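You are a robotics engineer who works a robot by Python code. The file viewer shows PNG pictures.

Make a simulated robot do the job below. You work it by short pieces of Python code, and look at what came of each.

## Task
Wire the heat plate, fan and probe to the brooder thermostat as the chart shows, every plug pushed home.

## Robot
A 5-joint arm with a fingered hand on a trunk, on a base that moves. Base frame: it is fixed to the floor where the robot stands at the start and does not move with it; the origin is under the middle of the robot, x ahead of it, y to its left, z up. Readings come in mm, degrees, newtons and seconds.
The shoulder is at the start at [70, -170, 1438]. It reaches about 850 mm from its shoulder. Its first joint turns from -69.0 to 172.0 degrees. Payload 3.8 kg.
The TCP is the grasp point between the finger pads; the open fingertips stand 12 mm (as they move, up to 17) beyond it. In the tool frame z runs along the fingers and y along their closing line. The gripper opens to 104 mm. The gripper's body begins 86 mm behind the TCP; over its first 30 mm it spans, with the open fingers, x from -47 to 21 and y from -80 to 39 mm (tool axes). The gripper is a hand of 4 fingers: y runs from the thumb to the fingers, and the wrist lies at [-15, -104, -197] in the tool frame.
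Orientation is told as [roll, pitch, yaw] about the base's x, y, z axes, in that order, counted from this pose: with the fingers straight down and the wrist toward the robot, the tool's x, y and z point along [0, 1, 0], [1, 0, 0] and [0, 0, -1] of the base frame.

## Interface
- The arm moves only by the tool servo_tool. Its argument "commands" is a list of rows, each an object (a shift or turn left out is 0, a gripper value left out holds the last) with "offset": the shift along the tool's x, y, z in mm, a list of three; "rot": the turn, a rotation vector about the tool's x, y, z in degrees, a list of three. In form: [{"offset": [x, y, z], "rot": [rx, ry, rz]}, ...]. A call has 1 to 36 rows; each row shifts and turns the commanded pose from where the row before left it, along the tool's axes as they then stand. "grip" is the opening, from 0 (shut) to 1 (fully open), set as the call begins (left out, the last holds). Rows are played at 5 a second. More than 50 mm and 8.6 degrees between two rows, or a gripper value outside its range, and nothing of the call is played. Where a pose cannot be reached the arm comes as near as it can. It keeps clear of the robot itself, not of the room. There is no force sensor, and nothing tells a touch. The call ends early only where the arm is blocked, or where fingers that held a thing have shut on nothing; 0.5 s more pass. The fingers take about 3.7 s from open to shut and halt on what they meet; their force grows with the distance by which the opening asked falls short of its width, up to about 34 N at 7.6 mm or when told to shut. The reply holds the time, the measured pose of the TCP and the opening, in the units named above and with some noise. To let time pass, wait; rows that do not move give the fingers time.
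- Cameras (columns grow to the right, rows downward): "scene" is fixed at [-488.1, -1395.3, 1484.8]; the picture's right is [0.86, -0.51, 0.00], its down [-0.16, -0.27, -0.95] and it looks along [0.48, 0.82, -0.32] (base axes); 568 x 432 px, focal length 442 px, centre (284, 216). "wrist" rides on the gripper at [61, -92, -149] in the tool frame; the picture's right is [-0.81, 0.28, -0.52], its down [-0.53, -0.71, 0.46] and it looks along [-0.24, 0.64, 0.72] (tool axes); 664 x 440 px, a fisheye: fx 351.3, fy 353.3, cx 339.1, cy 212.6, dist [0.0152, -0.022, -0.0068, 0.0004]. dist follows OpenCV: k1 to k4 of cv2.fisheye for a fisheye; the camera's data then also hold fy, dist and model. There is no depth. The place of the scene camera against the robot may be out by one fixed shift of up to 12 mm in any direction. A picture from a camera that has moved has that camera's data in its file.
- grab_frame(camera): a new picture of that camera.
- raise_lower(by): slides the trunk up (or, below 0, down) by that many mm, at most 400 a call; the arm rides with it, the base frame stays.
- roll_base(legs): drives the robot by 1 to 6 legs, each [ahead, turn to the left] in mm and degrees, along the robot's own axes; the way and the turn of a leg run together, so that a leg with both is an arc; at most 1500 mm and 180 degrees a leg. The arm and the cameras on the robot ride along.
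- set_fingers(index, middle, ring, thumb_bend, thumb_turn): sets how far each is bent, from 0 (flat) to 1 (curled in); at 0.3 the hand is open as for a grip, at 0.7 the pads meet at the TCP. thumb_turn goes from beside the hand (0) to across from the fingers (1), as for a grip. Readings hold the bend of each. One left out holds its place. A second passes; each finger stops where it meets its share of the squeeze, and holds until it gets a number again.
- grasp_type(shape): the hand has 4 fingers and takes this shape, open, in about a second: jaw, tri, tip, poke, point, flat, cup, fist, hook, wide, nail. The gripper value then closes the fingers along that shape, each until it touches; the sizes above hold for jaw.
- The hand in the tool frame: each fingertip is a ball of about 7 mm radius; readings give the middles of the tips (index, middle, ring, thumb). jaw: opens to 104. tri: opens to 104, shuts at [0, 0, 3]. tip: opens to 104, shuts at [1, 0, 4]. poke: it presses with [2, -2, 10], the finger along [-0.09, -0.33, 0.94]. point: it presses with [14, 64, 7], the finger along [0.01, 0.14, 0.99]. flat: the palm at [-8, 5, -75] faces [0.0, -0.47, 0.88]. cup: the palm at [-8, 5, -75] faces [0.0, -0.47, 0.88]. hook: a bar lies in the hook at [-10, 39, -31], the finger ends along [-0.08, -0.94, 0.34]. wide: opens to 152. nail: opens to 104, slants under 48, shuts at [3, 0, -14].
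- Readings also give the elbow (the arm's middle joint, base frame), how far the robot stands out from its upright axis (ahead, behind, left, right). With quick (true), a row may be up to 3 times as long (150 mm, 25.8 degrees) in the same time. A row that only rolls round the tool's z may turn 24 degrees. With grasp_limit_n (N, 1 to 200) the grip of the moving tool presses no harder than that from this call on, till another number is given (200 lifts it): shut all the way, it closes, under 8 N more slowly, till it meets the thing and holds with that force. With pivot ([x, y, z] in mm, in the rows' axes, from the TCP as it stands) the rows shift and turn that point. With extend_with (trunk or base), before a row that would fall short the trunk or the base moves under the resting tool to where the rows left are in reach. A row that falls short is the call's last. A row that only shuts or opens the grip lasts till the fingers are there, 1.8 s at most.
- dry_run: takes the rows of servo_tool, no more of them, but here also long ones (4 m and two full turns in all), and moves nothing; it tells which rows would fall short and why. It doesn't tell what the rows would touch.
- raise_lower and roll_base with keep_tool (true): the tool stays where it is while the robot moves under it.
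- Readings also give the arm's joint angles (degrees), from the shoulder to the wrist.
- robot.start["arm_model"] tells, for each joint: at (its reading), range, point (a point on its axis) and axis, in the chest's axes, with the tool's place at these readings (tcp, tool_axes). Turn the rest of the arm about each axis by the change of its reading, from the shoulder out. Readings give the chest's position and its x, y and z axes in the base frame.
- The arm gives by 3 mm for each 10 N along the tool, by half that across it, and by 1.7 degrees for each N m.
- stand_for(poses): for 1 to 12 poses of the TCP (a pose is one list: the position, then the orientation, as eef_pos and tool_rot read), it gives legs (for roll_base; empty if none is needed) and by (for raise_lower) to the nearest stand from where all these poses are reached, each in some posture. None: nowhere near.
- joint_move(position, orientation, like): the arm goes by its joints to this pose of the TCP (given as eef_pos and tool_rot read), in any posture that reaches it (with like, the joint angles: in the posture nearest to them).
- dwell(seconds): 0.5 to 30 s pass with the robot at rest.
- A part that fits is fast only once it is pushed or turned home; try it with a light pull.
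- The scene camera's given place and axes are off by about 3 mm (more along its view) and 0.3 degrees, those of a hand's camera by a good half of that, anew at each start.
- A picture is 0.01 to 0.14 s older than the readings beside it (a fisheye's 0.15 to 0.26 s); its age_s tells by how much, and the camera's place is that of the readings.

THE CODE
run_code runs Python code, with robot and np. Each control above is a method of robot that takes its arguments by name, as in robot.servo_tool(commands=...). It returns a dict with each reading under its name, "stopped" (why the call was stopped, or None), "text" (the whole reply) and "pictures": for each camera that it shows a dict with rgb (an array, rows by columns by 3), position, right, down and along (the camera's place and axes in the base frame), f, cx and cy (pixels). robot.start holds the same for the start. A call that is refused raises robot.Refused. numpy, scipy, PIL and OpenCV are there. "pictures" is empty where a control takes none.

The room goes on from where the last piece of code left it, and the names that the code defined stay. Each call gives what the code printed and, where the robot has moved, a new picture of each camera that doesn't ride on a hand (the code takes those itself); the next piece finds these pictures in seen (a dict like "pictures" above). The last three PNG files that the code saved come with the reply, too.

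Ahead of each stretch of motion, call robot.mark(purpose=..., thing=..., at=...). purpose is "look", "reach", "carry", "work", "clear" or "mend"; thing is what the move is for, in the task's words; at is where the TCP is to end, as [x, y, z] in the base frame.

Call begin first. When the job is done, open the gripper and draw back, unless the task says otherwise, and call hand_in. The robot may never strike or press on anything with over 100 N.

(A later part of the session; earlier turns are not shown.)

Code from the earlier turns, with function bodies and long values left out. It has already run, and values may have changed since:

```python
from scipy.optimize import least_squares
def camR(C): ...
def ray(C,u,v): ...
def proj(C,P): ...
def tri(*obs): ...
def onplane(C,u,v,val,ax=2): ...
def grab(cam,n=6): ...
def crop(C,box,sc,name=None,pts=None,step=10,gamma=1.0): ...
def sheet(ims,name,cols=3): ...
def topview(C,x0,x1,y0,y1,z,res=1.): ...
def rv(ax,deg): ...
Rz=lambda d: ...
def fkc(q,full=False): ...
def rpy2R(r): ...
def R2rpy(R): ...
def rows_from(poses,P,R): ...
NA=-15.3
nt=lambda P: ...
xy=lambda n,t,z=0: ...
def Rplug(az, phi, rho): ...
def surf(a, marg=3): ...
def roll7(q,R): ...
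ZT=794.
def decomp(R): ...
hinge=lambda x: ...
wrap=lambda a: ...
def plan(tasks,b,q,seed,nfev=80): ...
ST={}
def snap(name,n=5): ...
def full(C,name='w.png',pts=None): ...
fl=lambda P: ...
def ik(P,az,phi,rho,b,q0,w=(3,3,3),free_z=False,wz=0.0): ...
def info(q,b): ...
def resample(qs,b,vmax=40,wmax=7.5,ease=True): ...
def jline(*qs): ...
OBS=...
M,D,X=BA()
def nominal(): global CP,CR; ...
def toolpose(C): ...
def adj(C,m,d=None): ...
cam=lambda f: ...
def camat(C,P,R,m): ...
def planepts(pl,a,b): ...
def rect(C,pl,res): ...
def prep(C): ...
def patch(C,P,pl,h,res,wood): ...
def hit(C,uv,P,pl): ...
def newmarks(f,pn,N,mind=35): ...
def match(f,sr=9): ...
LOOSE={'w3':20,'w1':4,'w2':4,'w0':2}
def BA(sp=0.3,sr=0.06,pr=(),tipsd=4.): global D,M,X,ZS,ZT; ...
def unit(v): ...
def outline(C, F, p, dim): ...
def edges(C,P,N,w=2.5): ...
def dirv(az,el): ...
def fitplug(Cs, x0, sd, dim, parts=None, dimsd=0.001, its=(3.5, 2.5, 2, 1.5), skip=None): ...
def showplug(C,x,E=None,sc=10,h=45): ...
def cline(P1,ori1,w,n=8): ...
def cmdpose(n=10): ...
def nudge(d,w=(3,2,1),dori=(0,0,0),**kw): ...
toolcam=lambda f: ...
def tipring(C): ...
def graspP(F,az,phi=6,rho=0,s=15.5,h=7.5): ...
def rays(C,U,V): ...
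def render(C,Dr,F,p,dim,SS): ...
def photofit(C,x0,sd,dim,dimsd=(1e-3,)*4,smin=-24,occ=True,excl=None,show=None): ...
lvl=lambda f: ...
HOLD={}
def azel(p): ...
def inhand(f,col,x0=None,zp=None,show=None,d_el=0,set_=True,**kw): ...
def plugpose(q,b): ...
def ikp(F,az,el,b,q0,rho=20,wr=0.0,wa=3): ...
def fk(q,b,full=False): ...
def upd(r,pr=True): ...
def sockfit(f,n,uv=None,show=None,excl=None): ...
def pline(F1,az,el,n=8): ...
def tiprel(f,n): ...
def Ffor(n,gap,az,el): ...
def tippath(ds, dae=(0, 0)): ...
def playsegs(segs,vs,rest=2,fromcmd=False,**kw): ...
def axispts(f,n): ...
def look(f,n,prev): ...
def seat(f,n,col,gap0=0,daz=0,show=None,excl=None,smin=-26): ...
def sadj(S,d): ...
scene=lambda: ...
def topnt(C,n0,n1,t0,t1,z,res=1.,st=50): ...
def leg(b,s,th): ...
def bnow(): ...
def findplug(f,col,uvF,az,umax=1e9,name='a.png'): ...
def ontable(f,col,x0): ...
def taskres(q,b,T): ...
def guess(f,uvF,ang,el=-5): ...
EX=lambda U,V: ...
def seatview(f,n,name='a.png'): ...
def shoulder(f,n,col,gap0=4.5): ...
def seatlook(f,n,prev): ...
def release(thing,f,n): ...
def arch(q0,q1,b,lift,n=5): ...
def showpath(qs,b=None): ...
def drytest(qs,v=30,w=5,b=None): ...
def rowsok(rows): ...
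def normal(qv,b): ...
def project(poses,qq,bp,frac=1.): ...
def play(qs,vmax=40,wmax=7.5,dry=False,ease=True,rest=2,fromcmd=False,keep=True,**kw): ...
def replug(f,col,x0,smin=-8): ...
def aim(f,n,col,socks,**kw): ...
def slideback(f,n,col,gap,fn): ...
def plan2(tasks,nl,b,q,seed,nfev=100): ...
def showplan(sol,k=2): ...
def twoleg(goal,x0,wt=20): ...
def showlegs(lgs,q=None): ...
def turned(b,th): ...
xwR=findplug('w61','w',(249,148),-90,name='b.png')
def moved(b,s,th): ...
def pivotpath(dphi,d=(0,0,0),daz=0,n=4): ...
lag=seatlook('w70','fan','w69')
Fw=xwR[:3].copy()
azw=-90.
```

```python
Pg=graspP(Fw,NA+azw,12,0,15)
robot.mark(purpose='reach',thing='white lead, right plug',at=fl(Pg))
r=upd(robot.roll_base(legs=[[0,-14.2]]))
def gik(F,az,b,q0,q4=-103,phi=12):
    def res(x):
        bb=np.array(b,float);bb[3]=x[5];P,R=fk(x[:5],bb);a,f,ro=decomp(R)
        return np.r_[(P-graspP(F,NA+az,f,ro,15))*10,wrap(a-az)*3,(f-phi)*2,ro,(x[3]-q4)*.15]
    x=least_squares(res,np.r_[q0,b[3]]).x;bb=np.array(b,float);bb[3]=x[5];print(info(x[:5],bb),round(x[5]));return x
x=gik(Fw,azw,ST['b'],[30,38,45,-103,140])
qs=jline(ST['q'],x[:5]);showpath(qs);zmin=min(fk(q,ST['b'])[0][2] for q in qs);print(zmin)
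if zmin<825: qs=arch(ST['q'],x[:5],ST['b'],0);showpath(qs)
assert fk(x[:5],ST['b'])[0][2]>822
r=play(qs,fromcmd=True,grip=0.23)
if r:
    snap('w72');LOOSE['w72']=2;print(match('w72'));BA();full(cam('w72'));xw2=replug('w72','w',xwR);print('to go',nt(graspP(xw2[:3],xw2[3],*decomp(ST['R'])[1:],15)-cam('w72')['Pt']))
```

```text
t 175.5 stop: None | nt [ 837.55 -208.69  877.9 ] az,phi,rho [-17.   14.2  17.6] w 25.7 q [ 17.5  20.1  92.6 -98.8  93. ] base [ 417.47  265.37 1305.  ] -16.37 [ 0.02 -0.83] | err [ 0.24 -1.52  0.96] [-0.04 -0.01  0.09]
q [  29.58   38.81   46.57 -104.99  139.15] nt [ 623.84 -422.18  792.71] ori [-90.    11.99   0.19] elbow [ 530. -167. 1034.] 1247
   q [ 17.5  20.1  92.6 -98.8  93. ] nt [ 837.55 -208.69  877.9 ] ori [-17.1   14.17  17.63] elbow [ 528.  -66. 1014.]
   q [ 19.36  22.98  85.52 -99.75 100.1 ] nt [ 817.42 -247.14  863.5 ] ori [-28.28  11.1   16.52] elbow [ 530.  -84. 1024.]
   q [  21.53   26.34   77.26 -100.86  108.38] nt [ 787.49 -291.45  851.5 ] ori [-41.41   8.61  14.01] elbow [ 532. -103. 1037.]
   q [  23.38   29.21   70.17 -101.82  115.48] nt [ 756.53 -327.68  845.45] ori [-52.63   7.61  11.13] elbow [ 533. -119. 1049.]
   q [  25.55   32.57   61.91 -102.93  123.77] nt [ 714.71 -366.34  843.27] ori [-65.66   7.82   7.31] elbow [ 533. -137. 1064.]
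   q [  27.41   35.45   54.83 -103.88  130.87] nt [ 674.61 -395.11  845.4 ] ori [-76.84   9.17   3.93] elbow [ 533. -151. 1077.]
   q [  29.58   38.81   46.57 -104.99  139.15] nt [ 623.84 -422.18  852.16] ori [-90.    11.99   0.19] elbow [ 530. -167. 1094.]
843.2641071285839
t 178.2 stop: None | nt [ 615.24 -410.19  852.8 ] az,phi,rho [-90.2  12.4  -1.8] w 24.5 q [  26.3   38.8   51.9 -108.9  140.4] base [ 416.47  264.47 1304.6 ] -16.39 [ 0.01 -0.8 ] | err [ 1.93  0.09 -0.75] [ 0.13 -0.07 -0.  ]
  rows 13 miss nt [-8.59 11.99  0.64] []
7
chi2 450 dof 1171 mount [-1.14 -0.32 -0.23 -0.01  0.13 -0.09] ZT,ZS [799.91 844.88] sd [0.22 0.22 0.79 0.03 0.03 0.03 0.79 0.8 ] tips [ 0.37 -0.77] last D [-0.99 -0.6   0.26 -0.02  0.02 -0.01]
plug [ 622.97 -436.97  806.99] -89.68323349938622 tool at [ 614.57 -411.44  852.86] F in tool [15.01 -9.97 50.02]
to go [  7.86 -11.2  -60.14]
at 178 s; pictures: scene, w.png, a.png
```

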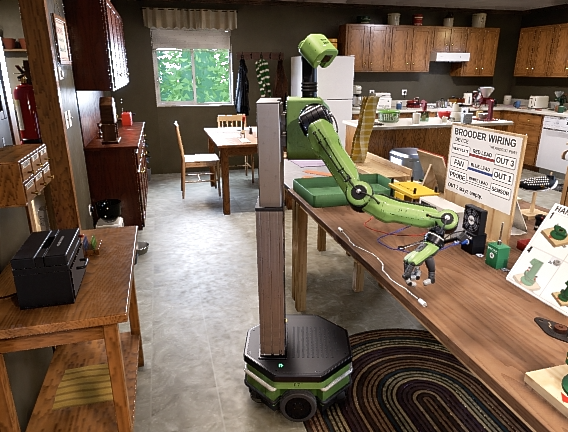

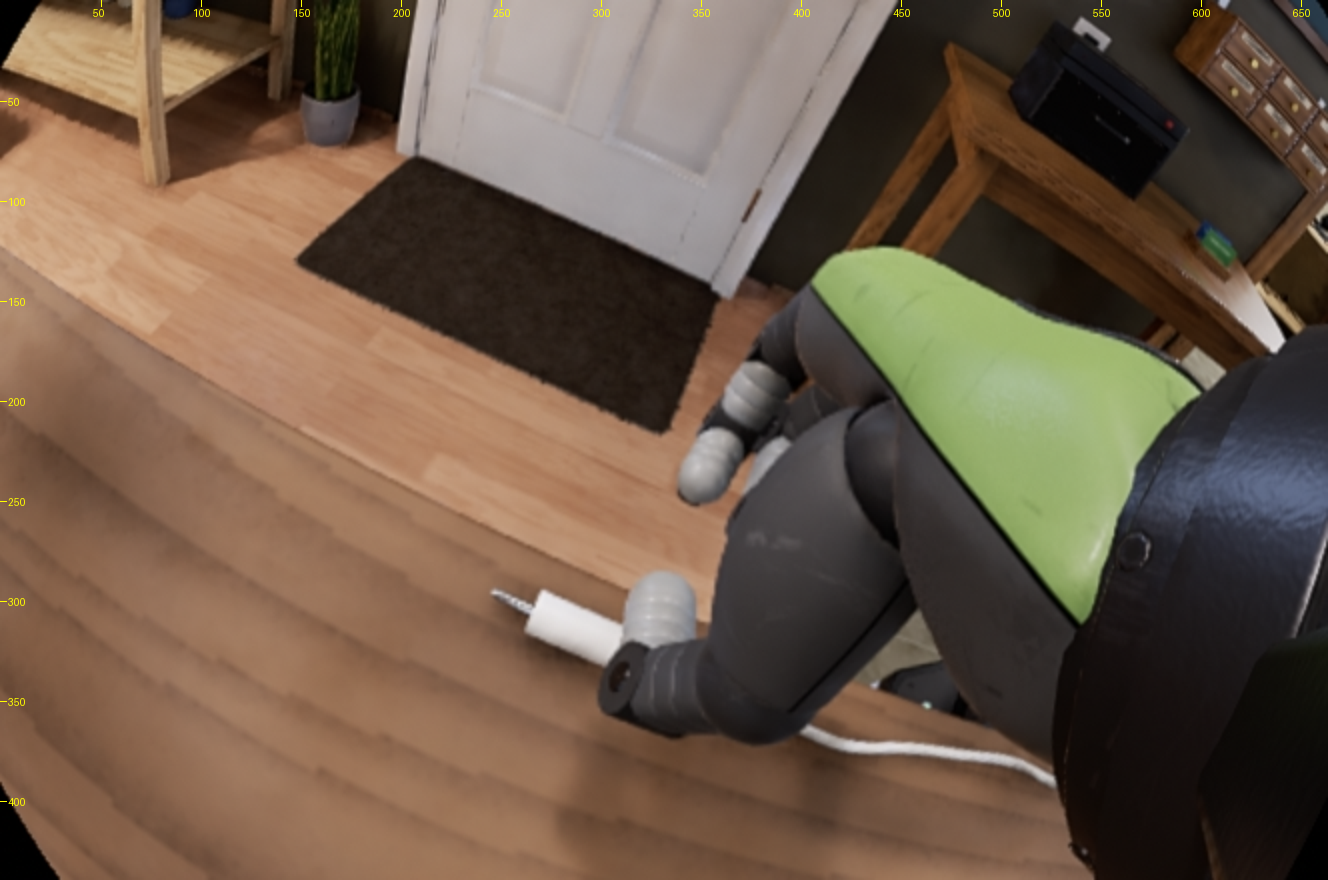

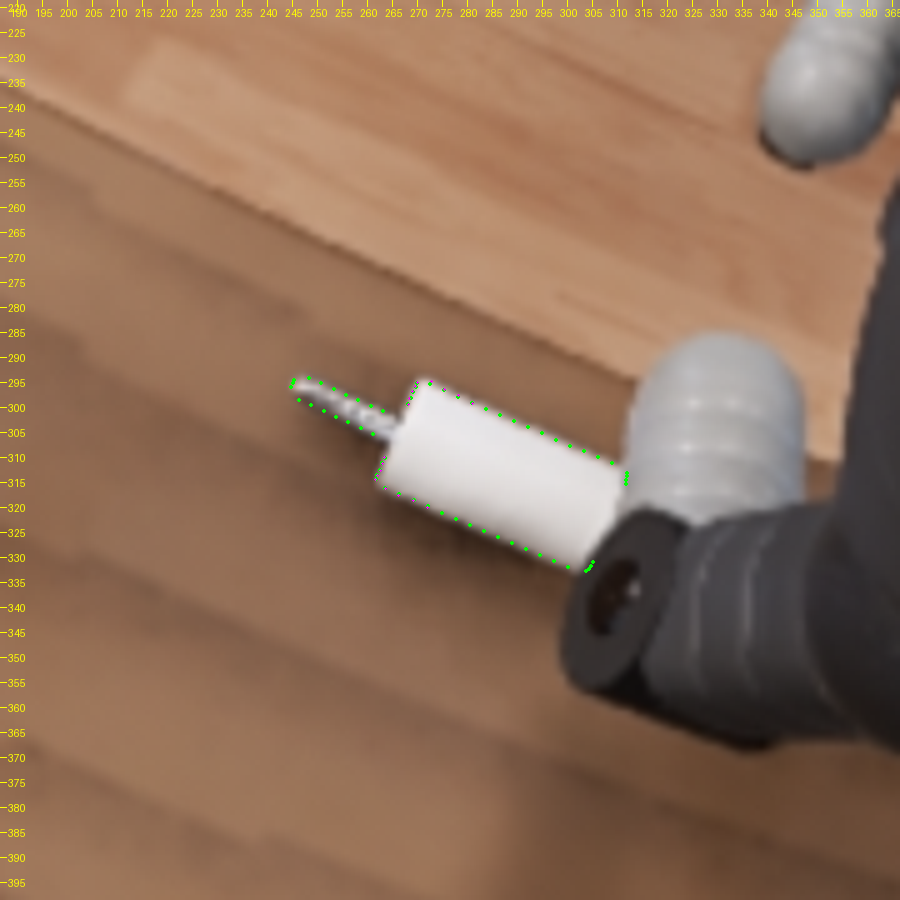

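```python
C=cam('w72');print('edge',nt(onplane(C,300,288,ZT)),nt(onplane(C,230,255,ZT)));newmarks('w72','tab',15,25)
Pg=graspP(xw2[:3],xw2[3],12,0.2,15);d=Pg-C['Pt']-xy(0.2,0,0);d[2]=-6;print(nt(d))
qs=cline(ST['P']+d,[-89.9,12.0,0.2],(3,2,1),4);print(info(qs[-1],ST['b']))
r=play(qs,vmax=10)
if r:
    snap('w73');print(match('w73'));BA();xw3=replug('w73','w',xw2);print('to go',nt(graspP(xw3[:3],xw3[3],*decomp(ST['R'])[1:],15)-cam('w73')['Pt']))
```

```text
edge [ 598.52 -420.54  799.91] [ 598.25 -472.44  799.91]
[  8.17 -11.1   -6.  ]
q [  29.57   38.69   46.04 -104.3   139.2 ] nt [ 623.41 -421.29  846.8 ] ori [-89.9  12.    0.3] elbow [ 531. -166. 1091.]
t 179.3 stop: None | nt [ 622.67 -421.43  846.7 ] az,phi,rho [-89.8  11.9   0.1] w 24.5 q [  29.3   38.6   46.5 -104.6  139.1] base [ 416.47  264.47 1304.5 ] -16.38 [ 0.01 -0.8 ] | err [ 0.62 -1.34 -0.43] [-0.01  0.05 -0.11]
  rows 5 miss nt [-0.74 -0.14 -0.1 ] []
13
chi2 460 dof 1197 mount [-1.11 -0.29 -0.26 -0.02  0.13 -0.09] ZT,ZS [799.97 844.94] sd [0.22 0.22 0.79 0.03 0.03 0.03 0.79 0.8 ] tips [ 0.32 -0.71] last D [-0.16 -0.3   0.25 -0.04  0.   -0.03]
plug [ 623.22 -436.57  806.99] -90.97022411198773 tool at [ 623.08 -421.17  846.89] F in tool [ 6.84  0.01 42.22]
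to go [  0.41  -0.94 -54.12]
at 179 s; pictures: scene, a.png
```

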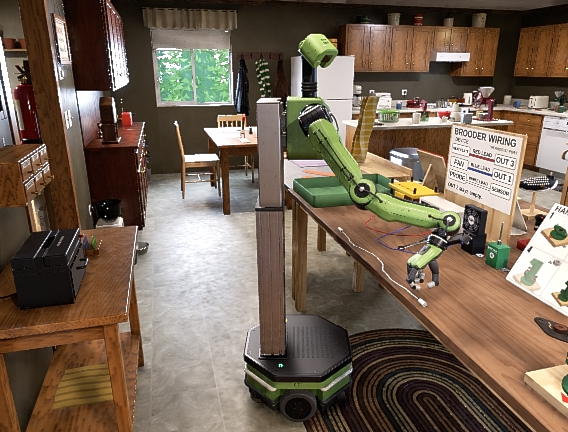

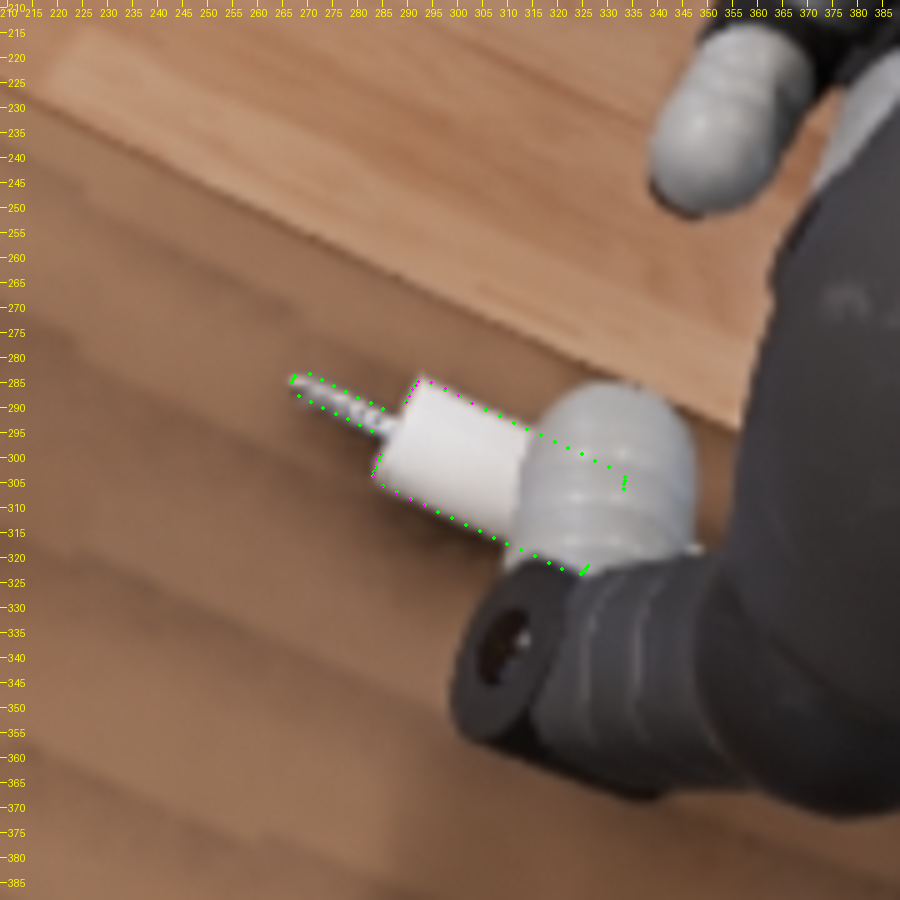

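```python
r=upd(robot.raise_lower(by=-55.6))
r=upd(robot.servo_tool(commands=[{'offset':[0,0,0]}]*2,grip=0,grasp_limit_n=6));print(r['fingertips'])
snap('w74');LOOSE['w74']=2;print(match('w74'));BA();ontable('w74','w',xw3)
```

```text
t 180.6 stop: None | nt [ 623.43 -420.39  793.9 ] az,phi,rho [-89.8  11.9   0.2] w 24.9 q [  29.3   38.7   46.5 -104.6  139.1] base [ 418.85  264.5  1248.8 ] -16.39 [-0.01 -0.82] | err [0.16 0.9  1.49] [ 0.06 -0.08 -0.05]
t 182.3 stop: None | nt [ 623.25 -420.13  793.8 ] az,phi,rho [-89.8  11.9   0.1] w 8.9 q [  29.2   38.7   46.6 -104.7  139.1] base [ 418.82  264.59 1248.8 ] -16.39 [-0.01 -0.81] | err [0.46 0.61 1.54] [ 0.03 -0.07 -0.06]
[[3.5, 10.8, -14.0], [-8.3, -3.1, -54.4], [-24.7, -7.1, -62.4], [2.7, -13.5, -15.1]]
10
chi2 482 dof 1217 mount [-1.12 -0.3  -0.25 -0.01  0.13 -0.09] ZT,ZS [799.96 844.93] sd [0.22 0.22 0.79 0.03 0.03 0.03 0.79 0.8 ] tips [ 0.33 -0.72] last D [ 0.55  0.17 -0.29  0.   -0.12  0.02]
on table: F [17.78  1.83 10.33] [  2.32 -11.9 ] zp 13.48678839731442 2.3091536043116827
at 182 s; pictures: scene, a.png
```

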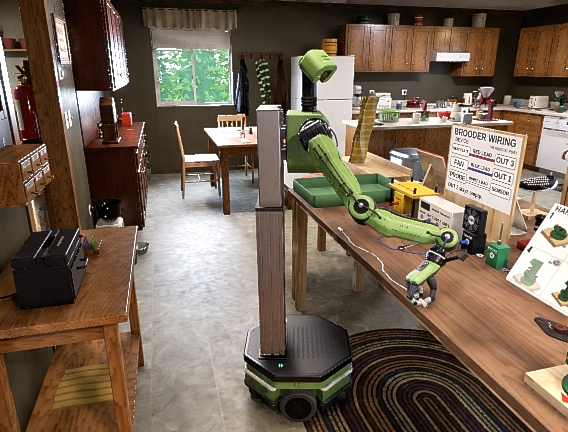

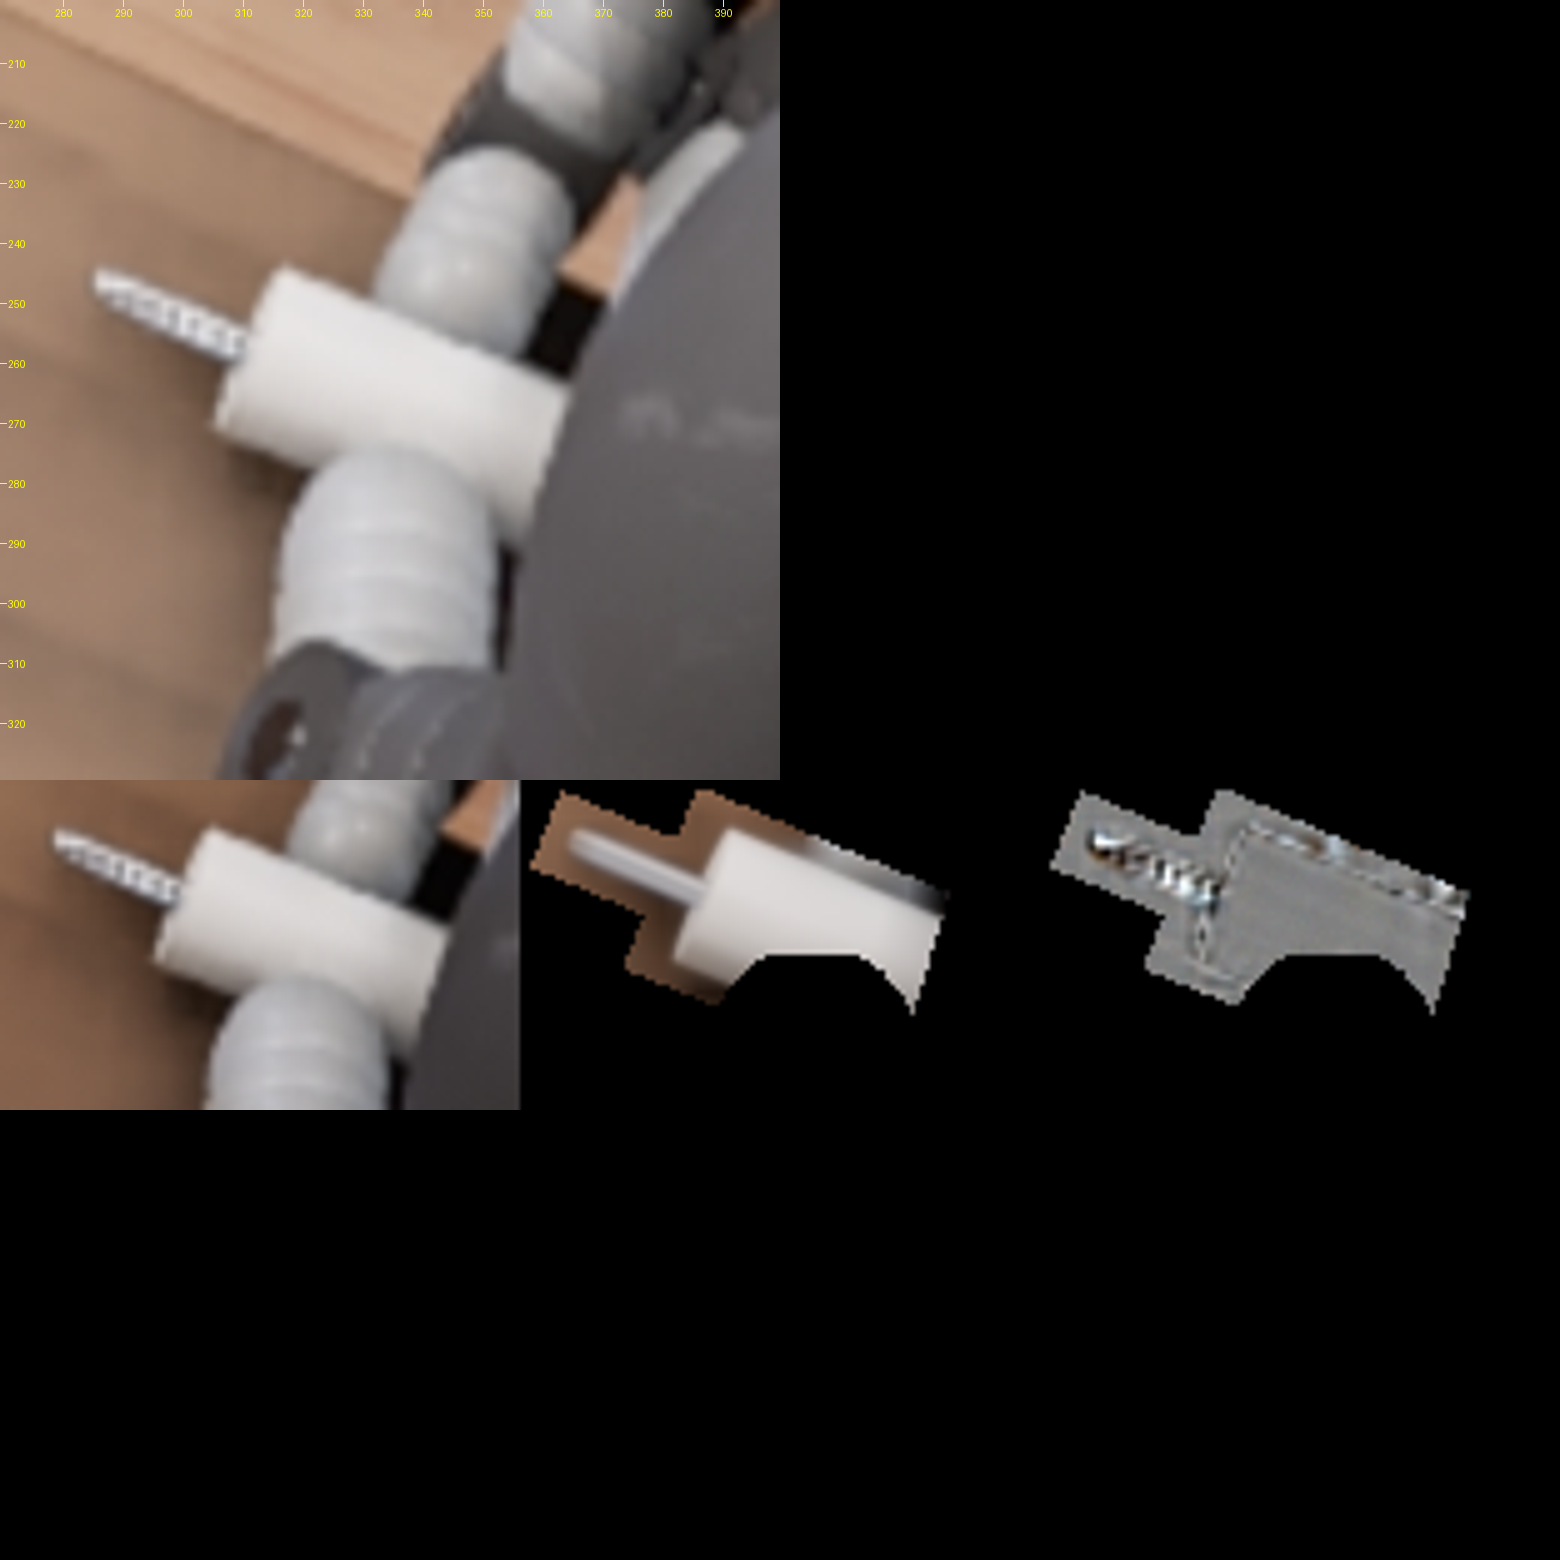

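```python
robot.mark(purpose='carry',thing='white lead, right plug to the probe',at=fl(xy(990,-238,831)))
r=upd(robot.raise_lower(by=22.0))
assert r['gripper_width']>7
bb=moved(ST['b'],0,14.5)
q1=ikp(Ffor('probe',48,0,0)+[0,0,5],0,0,bb,[30,26,64,-85,78]);print(info(q1,bb));qs=arch(ST['q'],q1,ST['b'],14);showpath(qs)
r=play(qs,vmax=28,wmax=6.5,fromcmd=True,keep=False,rest=0,grip=0,grasp_limit_n=8)
S=scene();crop(S,(250,100,568,400),3,'s.png',step=50)
```

```text
t 183.2 stop: None | nt [ 623.69 -420.22  813.4 ] az,phi,rho [-89.8  11.9   0.1] w 9.2 q [  29.2   38.6   46.5 -104.5  139.1] base [ 418.97  264.43 1271.  ] -16.38 [ 0.04 -0.78] | err [ 0.   -0.06  0.75] [-0.03  0.02 -0.17]
q [ 20.52  31.62  76.45 -85.57  86.3 ] nt [ 938.28 -239.65  836.03] ori [-2.28 11.67  6.04] elbow [ 609.  -95. 1014.]
   q [  29.2   38.6   46.5 -104.5  139.1] nt [ 623.69 -420.22  813.4 ] ori [-89.63  11.87   0.11] elbow [ 530. -166. 1058.]
   q [  28.65   38.24   51.88 -102.14  130.62] nt [ 657.72 -423.07  823.75] ori [-78.52  10.96   3.09] elbow [ 530. -164. 1055.]
   q [ 27.74  37.51  57.4  -99.28 121.74] nt [ 692.55 -419.72  832.79] ori [-66.32  10.88   5.45] elbow [ 528. -160. 1050.]
   q [ 26.43  36.43  62.67 -96.09 112.88] nt [ 724.91 -409.69  838.57] ori [-53.8   11.25   6.83] elbow [ 527. -154. 1043.]
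   q [ 24.73  35.03  67.6  -92.67 104.04] nt [ 753.57 -393.59  840.58] ori [-41.23  11.65   7.28] elbow [ 524. -146. 1035.]
   q [ 22.73  33.39  72.18 -89.13  95.19] nt [ 777.87 -372.71  839.28] ori [-28.85  11.82   6.96] elbow [ 520. -137. 1025.]
   q [ 20.52  31.62  76.45 -85.57  86.3 ] nt [ 797.79 -348.71  836.03] ori [-16.78  11.67   6.04] elbow [ 515. -126. 1014.]
t 186.3 stop: None | nt [ 790.73 -348.29  839.1 ] az,phi,rho [-17.2  11.5   5.4] w 9.2 q [ 19.5  32.2  78.4 -86.9  86.8] base [ 418.67  265.9  1270.4 ] -16.39 [ 0.01 -0.8 ] | err [-0.86 -1.32  0.17] [-0.05 -0.02 -0.07]
  rows 13 miss nt [-7.06  0.42  3.07] []
at 186 s; pictures: scene, s.png
```

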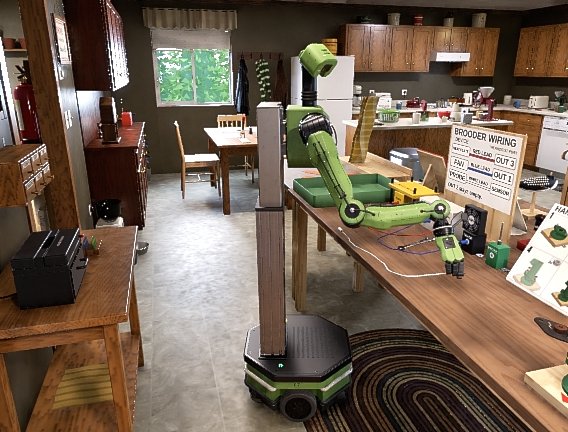

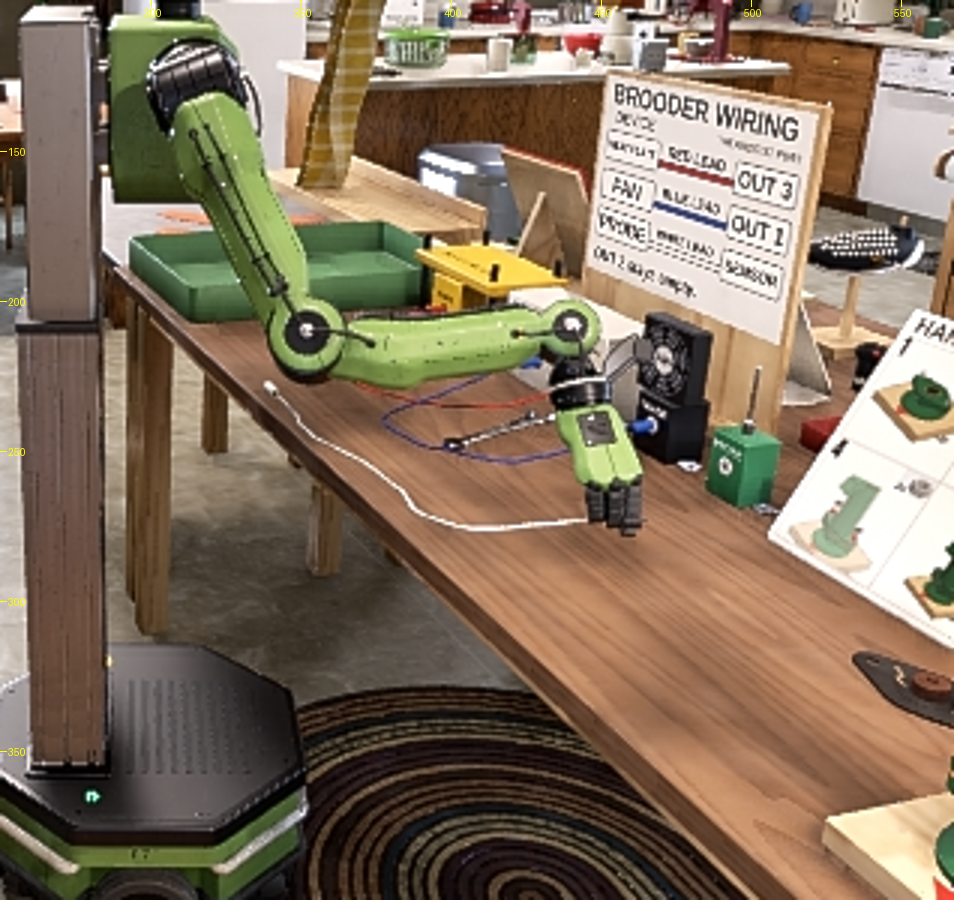

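```python
r=upd(robot.roll_base(legs=[[0,13.6]]))
assert r['gripper_width']>7
q1=ikp(Ffor('probe',42,0,0)+[0,0,3],0,0,ST['b'],ST['q']);print(info(q1,ST['b']))
r=play(jline(ST['q'],q1),vmax=15)
snap('w75');LOOSE['w75']=2;print(match('w75'));BA();full(cam('w75'),pts=proj(cam('w75'),X['probe']))
sh=[];print(sockfit('w75','probe',None,sh));BA(pr=['fan','probe']);newmarks('w75','tab',14,25);sheet(sh,'b.png');sh=[]
inhand('w75','w',show=sh);e,ae=tiprel('w75','probe');print(ST['r']['fingertips'])
sheet([crop(cam('w75'),(270,200,400,330),6,gamma=.7)]+sh,'a.png',1)
```

```text
t 188.0 stop: None | nt [ 927.29 -244.89  840.1 ] az,phi,rho [-3.1 11.7  5.4] w 9.2 q [ 19.4  32.2  78.5 -86.7  87. ] base [ 417.43  260.59 1270.2 ] -2.39 [ 0.01 -0.81] | err [-0.69 -1.02  1.19] [0.   0.03 0.03]
q [ 22.76  30.51  73.57 -84.66  85.09] nt [ 944.28 -239.36  834.04] ori [-2.29 11.62  7.24] elbow [ 617.  -91. 1016.]
t 188.9 stop: None | nt [ 945.82 -240.65  833.5 ] az,phi,rho [-2.3 11.7  7.3] w 9.2 q [ 22.8  30.5  73.5 -84.6  85.2] base [ 417.49  260.39 1270.2 ] -2.39 [ 0.01 -0.8 ] | err [ 0.19 -2.29  0.71] [0.03 0.   0.08]
  rows 4 miss nt [ 1.55 -1.29 -0.54] []
0
chi2 482 dof 1217 mount [-1.12 -0.3  -0.25 -0.01  0.13 -0.09] ZT,ZS [799.96 844.93] sd [0.22 0.22 0.79 0.03 0.03 0.03 0.79 0.8 ] tips [ 0.33 -0.72] last D [0. 0. 0. 0. 0. 0.]
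('w75', 'probe', array([1.45, 3.68]), np.float64(6.7))
chi2 485 dof 1219 mount [-1.16 -0.3  -0.25 -0.01  0.13 -0.09] ZT,ZS [799.97 844.94] sd [0.21 0.21 0.77 0.03 0.03 0.03 0.77 0.79] tips [ 0.28 -0.73] last D [-0.73  0.26 -0.21  0.    0.    0.  ]
  fan [1015.03  -99.87  844.87] [[0.0, -0.0], [-0.0, -0.1], [0.0, 0.0], [0.0, 0.1], [-0.0, -0.0], [0.0, -0.0], [-0.0, 0.0]]
  probe [1015.67 -239.91  844.85] [[-0.0, -0.0], [0.0, 0.0], [-0.0, -0.0], [0.0, 0.0]]
w75 F [17.56  1.14 10.55] az,el [ -0.55 -11.26] pinch [ 2.8   1.28 13.49] tip [31.29  1.01  7.81] rms 2.57
tip rel socket (n,t,z) [-41.68  -1.37   2.16] az,el [-2.92  0.36]
[[3.3, 10.9, -13.7], [-8.3, -3.9, -54.1], [-24.7, -6.2, -60.7], [2.7, -13.5, -15.1]]
at 189 s; pictures: scene, w.png, b.png, a.png
```

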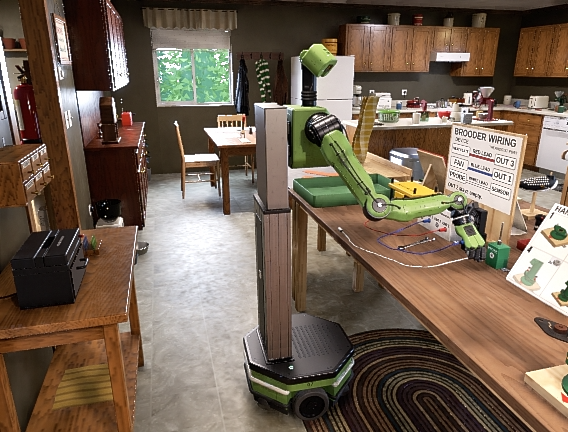

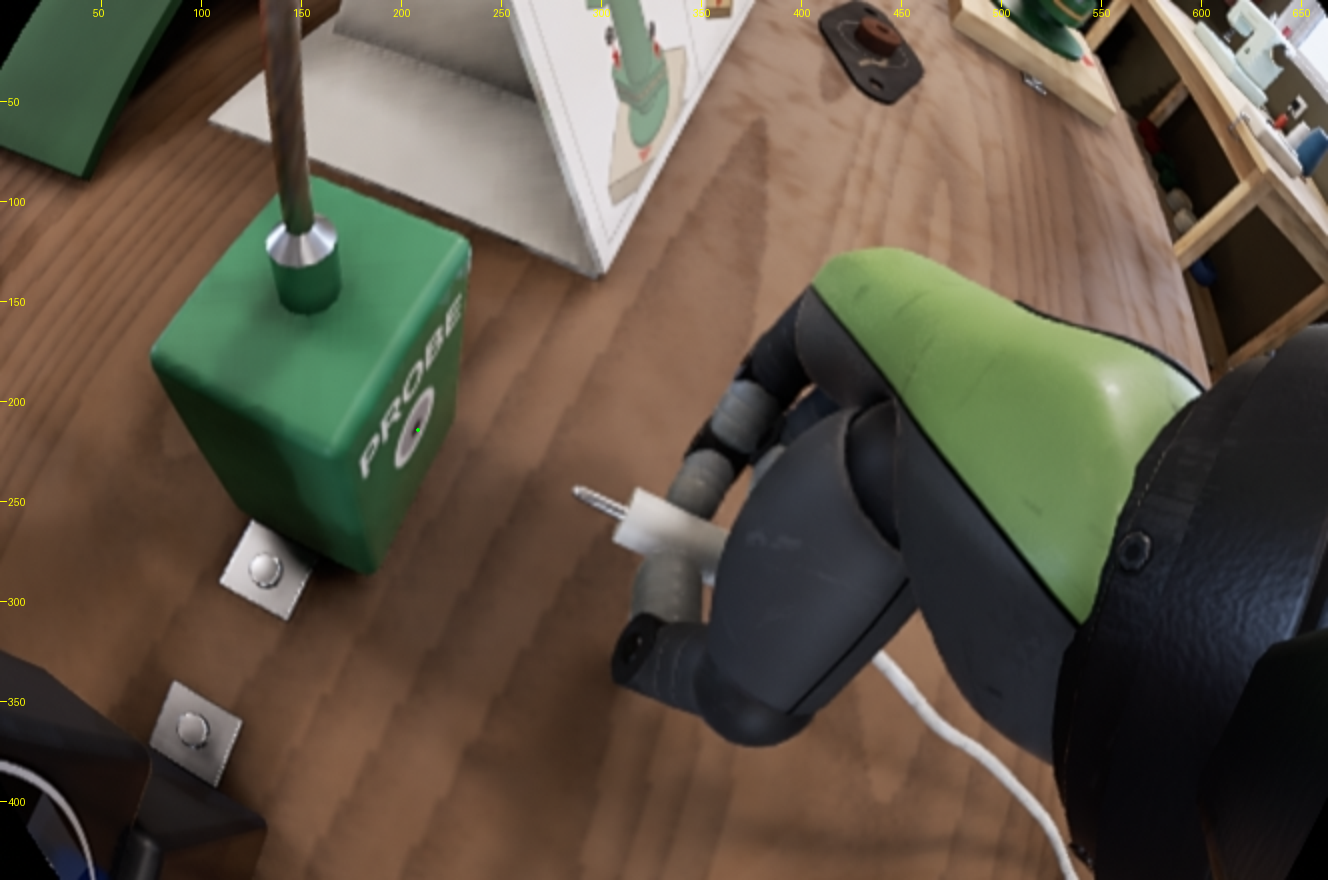

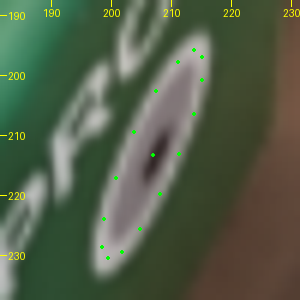

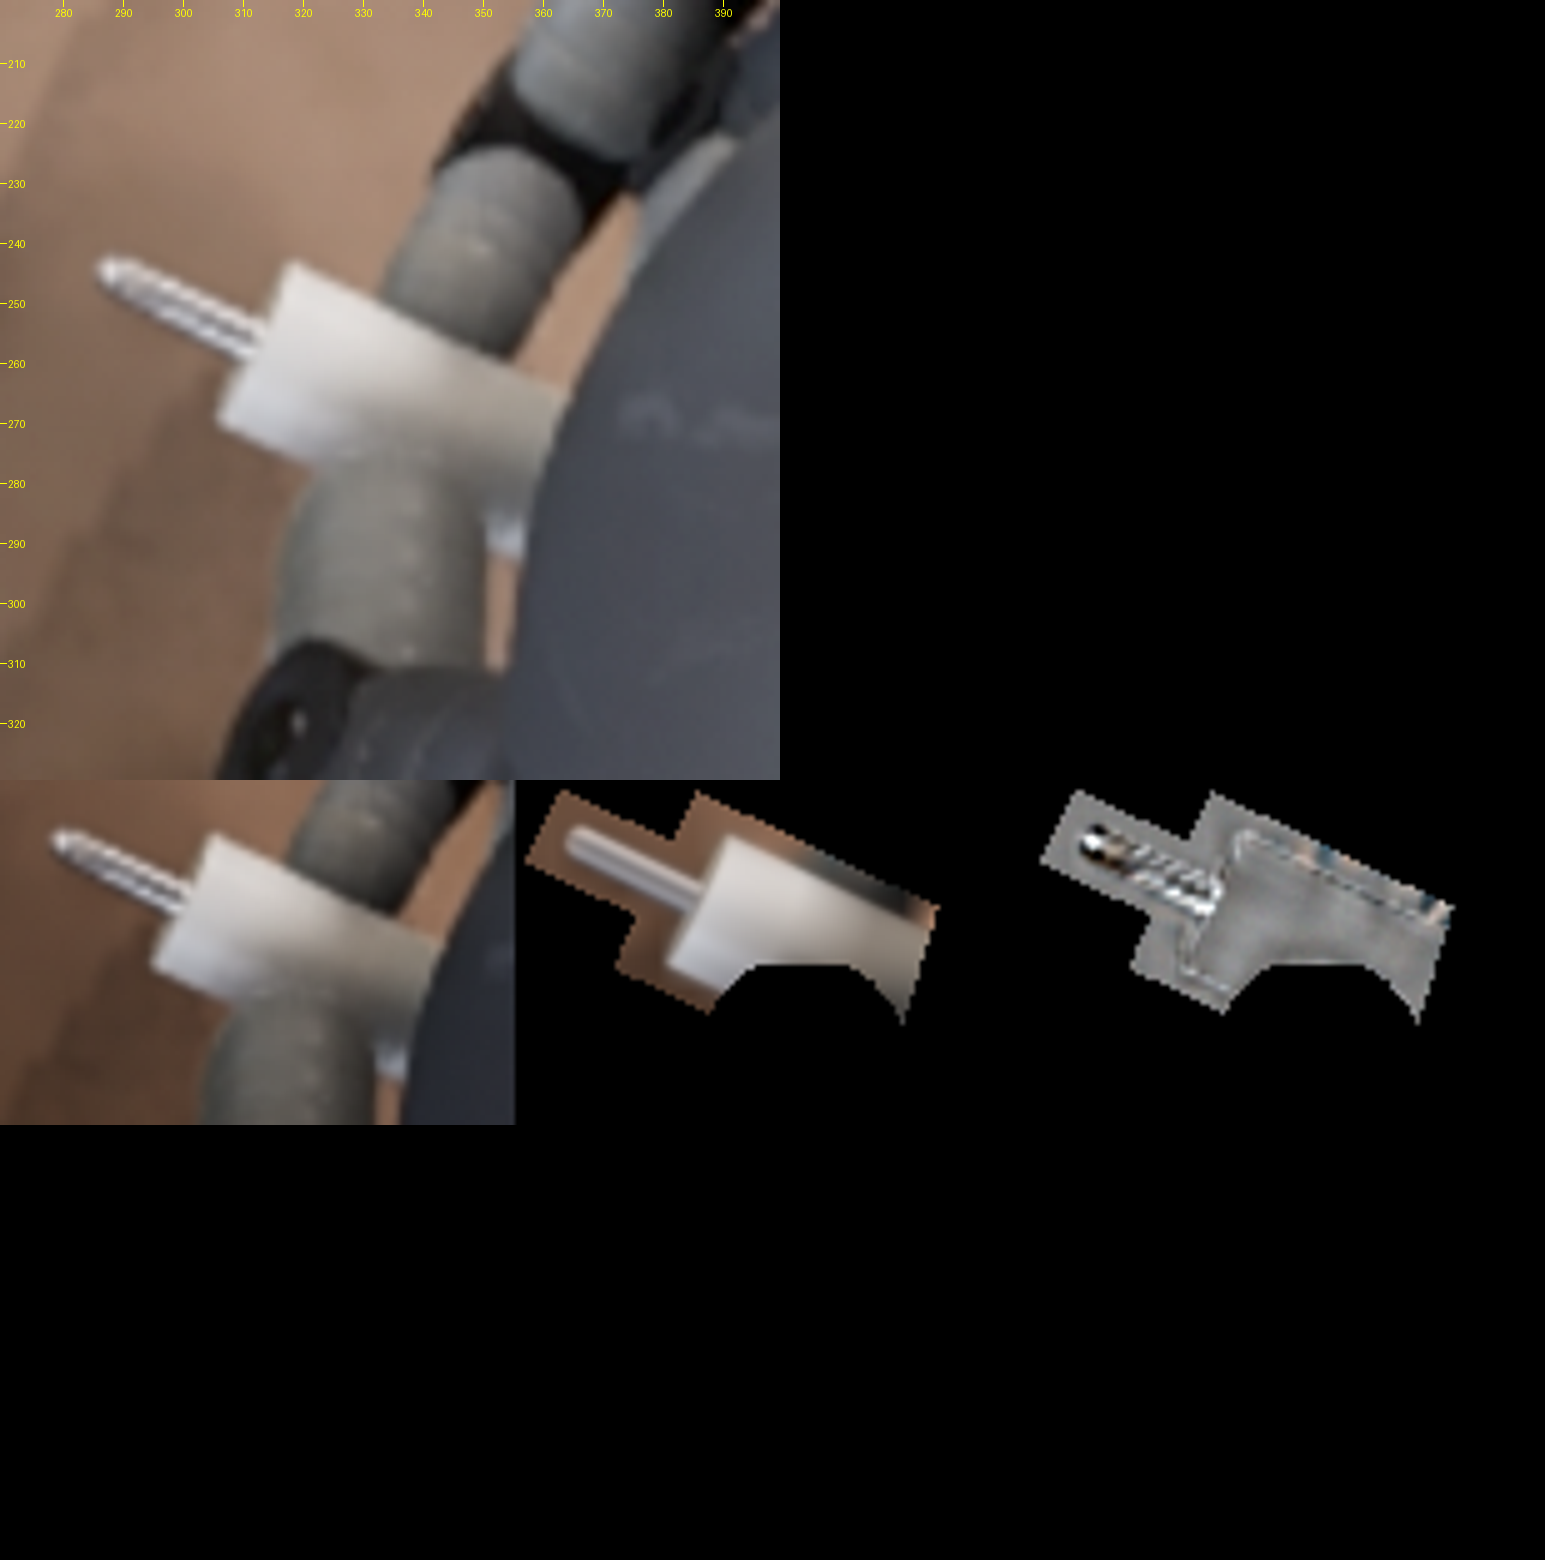

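```python
r=playsegs(tippath([(-12-e[0],-e[1],-e[2]+0.5)],(-ae[0],-ae[1])),[12])
snap('w76');LOOSE['w76']=2;print(match('w76'));sh=[];print(sockfit('w76','probe',None,sh));sheet(sh,'b.png');uvs=OBS['w76'].pop('probe');BA(pr=['probe']);print(uvs,proj(cam('w76'),X['probe']));sh=[]
inhand('w76','w',show=sh);sheet([crop(cam('w76'),(245,180,395,330),6,gamma=.7,pts=proj(cam('w76'),X['probe']))]+sh,'a.png',1);Pc,Rc=cmdpose();print('lag',nt(Pc-cam('w76')['Pt']));e,ae=tiprel('w76','probe')
```

```text
t 190.2 stop: None | nt [ 973.66 -238.95  830.5 ] az,phi,rho [ 0.6 11.4  9. ] w 9.2 q [ 28.8  28.8  64.7 -80.4  80.3] base [ 417.58  260.42 1270.2 ] -2.39 [ 0.01 -0.8 ] | err [ 0.28 -1.07  0.  ] [ 0.03 -0.02  0.08]
  rows 6 miss nt [-1.7   1.37 -1.55] tips [3.3, 10.9, -13.7] [2.7, -13.5, -15.1]
0
('w76', 'probe', array([-0.61, -1.67]), np.float64(5.9))
chi2 485 dof 1219 mount [-1.16 -0.3  -0.25 -0.01  0.13 -0.09] ZT,ZS [799.97 844.94] sd [0.21 0.21 0.77 0.03 0.03 0.03 0.77 0.79] tips [ 0.28 -0.73] last D [0. 0. 0. 0. 0. 0.]
  probe [1015.67 -239.91  844.85] [[-0.0, -0.0], [0.0, 0.0], [-0.0, -0.0], [0.0, 0.0]]
(np.float64(262.52251486005423), np.float64(232.1096659561885)) [262.35 231.81]
w76 F [17.7   1.15 10.48] az,el [ -0.56 -11.4 ] pinch [ 2.8   1.29 13.49] tip [31.42  1.01  7.72] rms 3.22
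lag [ 5.19  1.35 -1.73]
tip rel socket (n,t,z) [-12.61   0.23   0.27] az,el [ 0.01 -0.09]
at 190 s; pictures: scene, b.png, a.png
```

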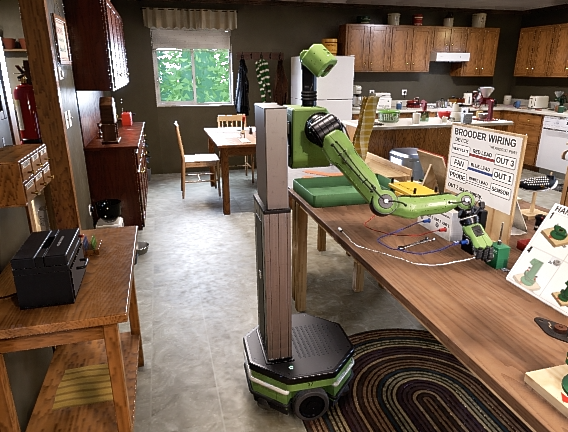

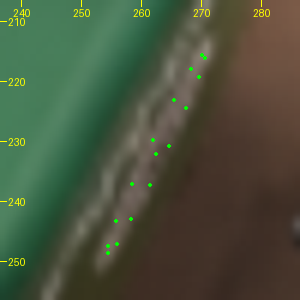

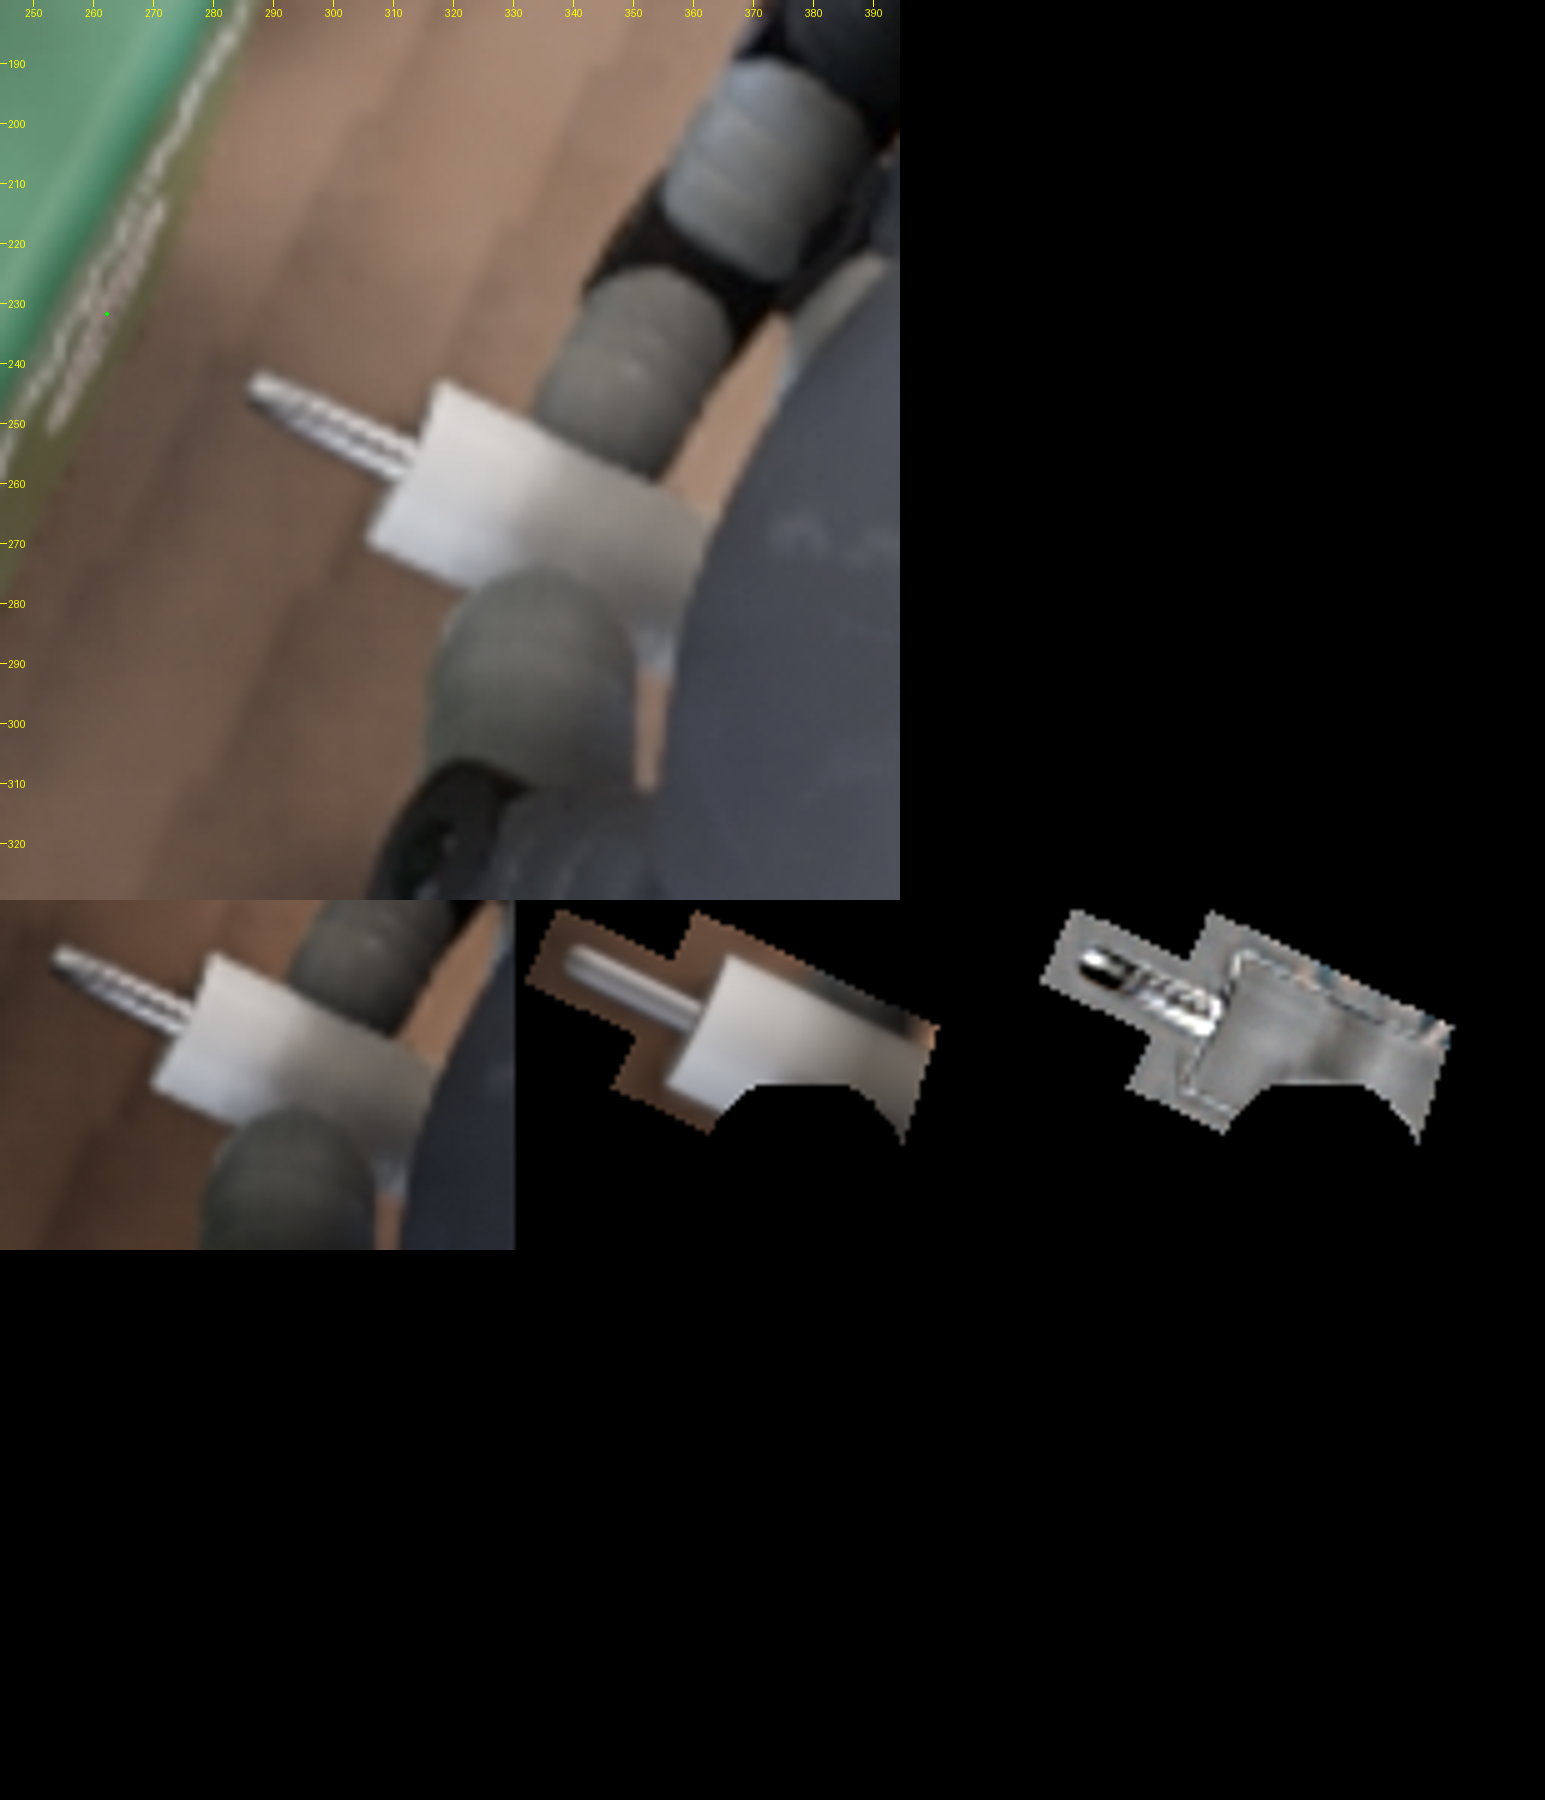

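```python
newmarks('w76','tab',14,18);print(len(OBS['w76']),len(OBS['w75']))
robot.mark(purpose='work',thing='white plug into the probe',at=fl(ST['P']+xy(25,0,0)))
r=playsegs(tippath([(8,-0.1,-0.1),(16,-0.2,0.0),(26.5,-0.2,0.9)]),[4,2,2.2])
look('w77','probe','w76');full(cam('w77'))
```

```text
3 3
t 193.3 stop: None | nt [ 995.95 -238.55  831.5 ] az,phi,rho [ 0.5 11.1 11.8] w 9.3 q [ 35.6  27.3  54.7 -77.4  78. ] base [ 416.8   259.48 1270.1 ] -2.41 [ 0.02 -0.84] | err [-1.4  -0.64  0.32] [ 0.18  0.02 -0.03]
  rows 15 miss nt [-4.21 -0.05  0.04] tips [3.3, 10.9, -13.7] [1.6, -12.8, -15.4]
0
chi2 485 dof 1219 mount [-1.16 -0.3  -0.25 -0.01  0.13 -0.09] ZT,ZS [799.97 844.94] sd [0.21 0.21 0.77 0.03 0.03 0.03 0.77 0.79] tips [ 0.28 -0.73] last D [0. 0. 0. 0. 0. 0.]
  probe [1015.67 -239.91  844.85] [[-0.0, -0.0], [0.0, 0.0], [-0.0, -0.0], [0.0, 0.0]]
tip rel socket (n,t,z) [ 9.54 -0.   -0.38] az,el [-0.01 -0.42]
lag [10.08  1.34 -0.45]
at 193 s; pictures: scene, a.png, w.png
```

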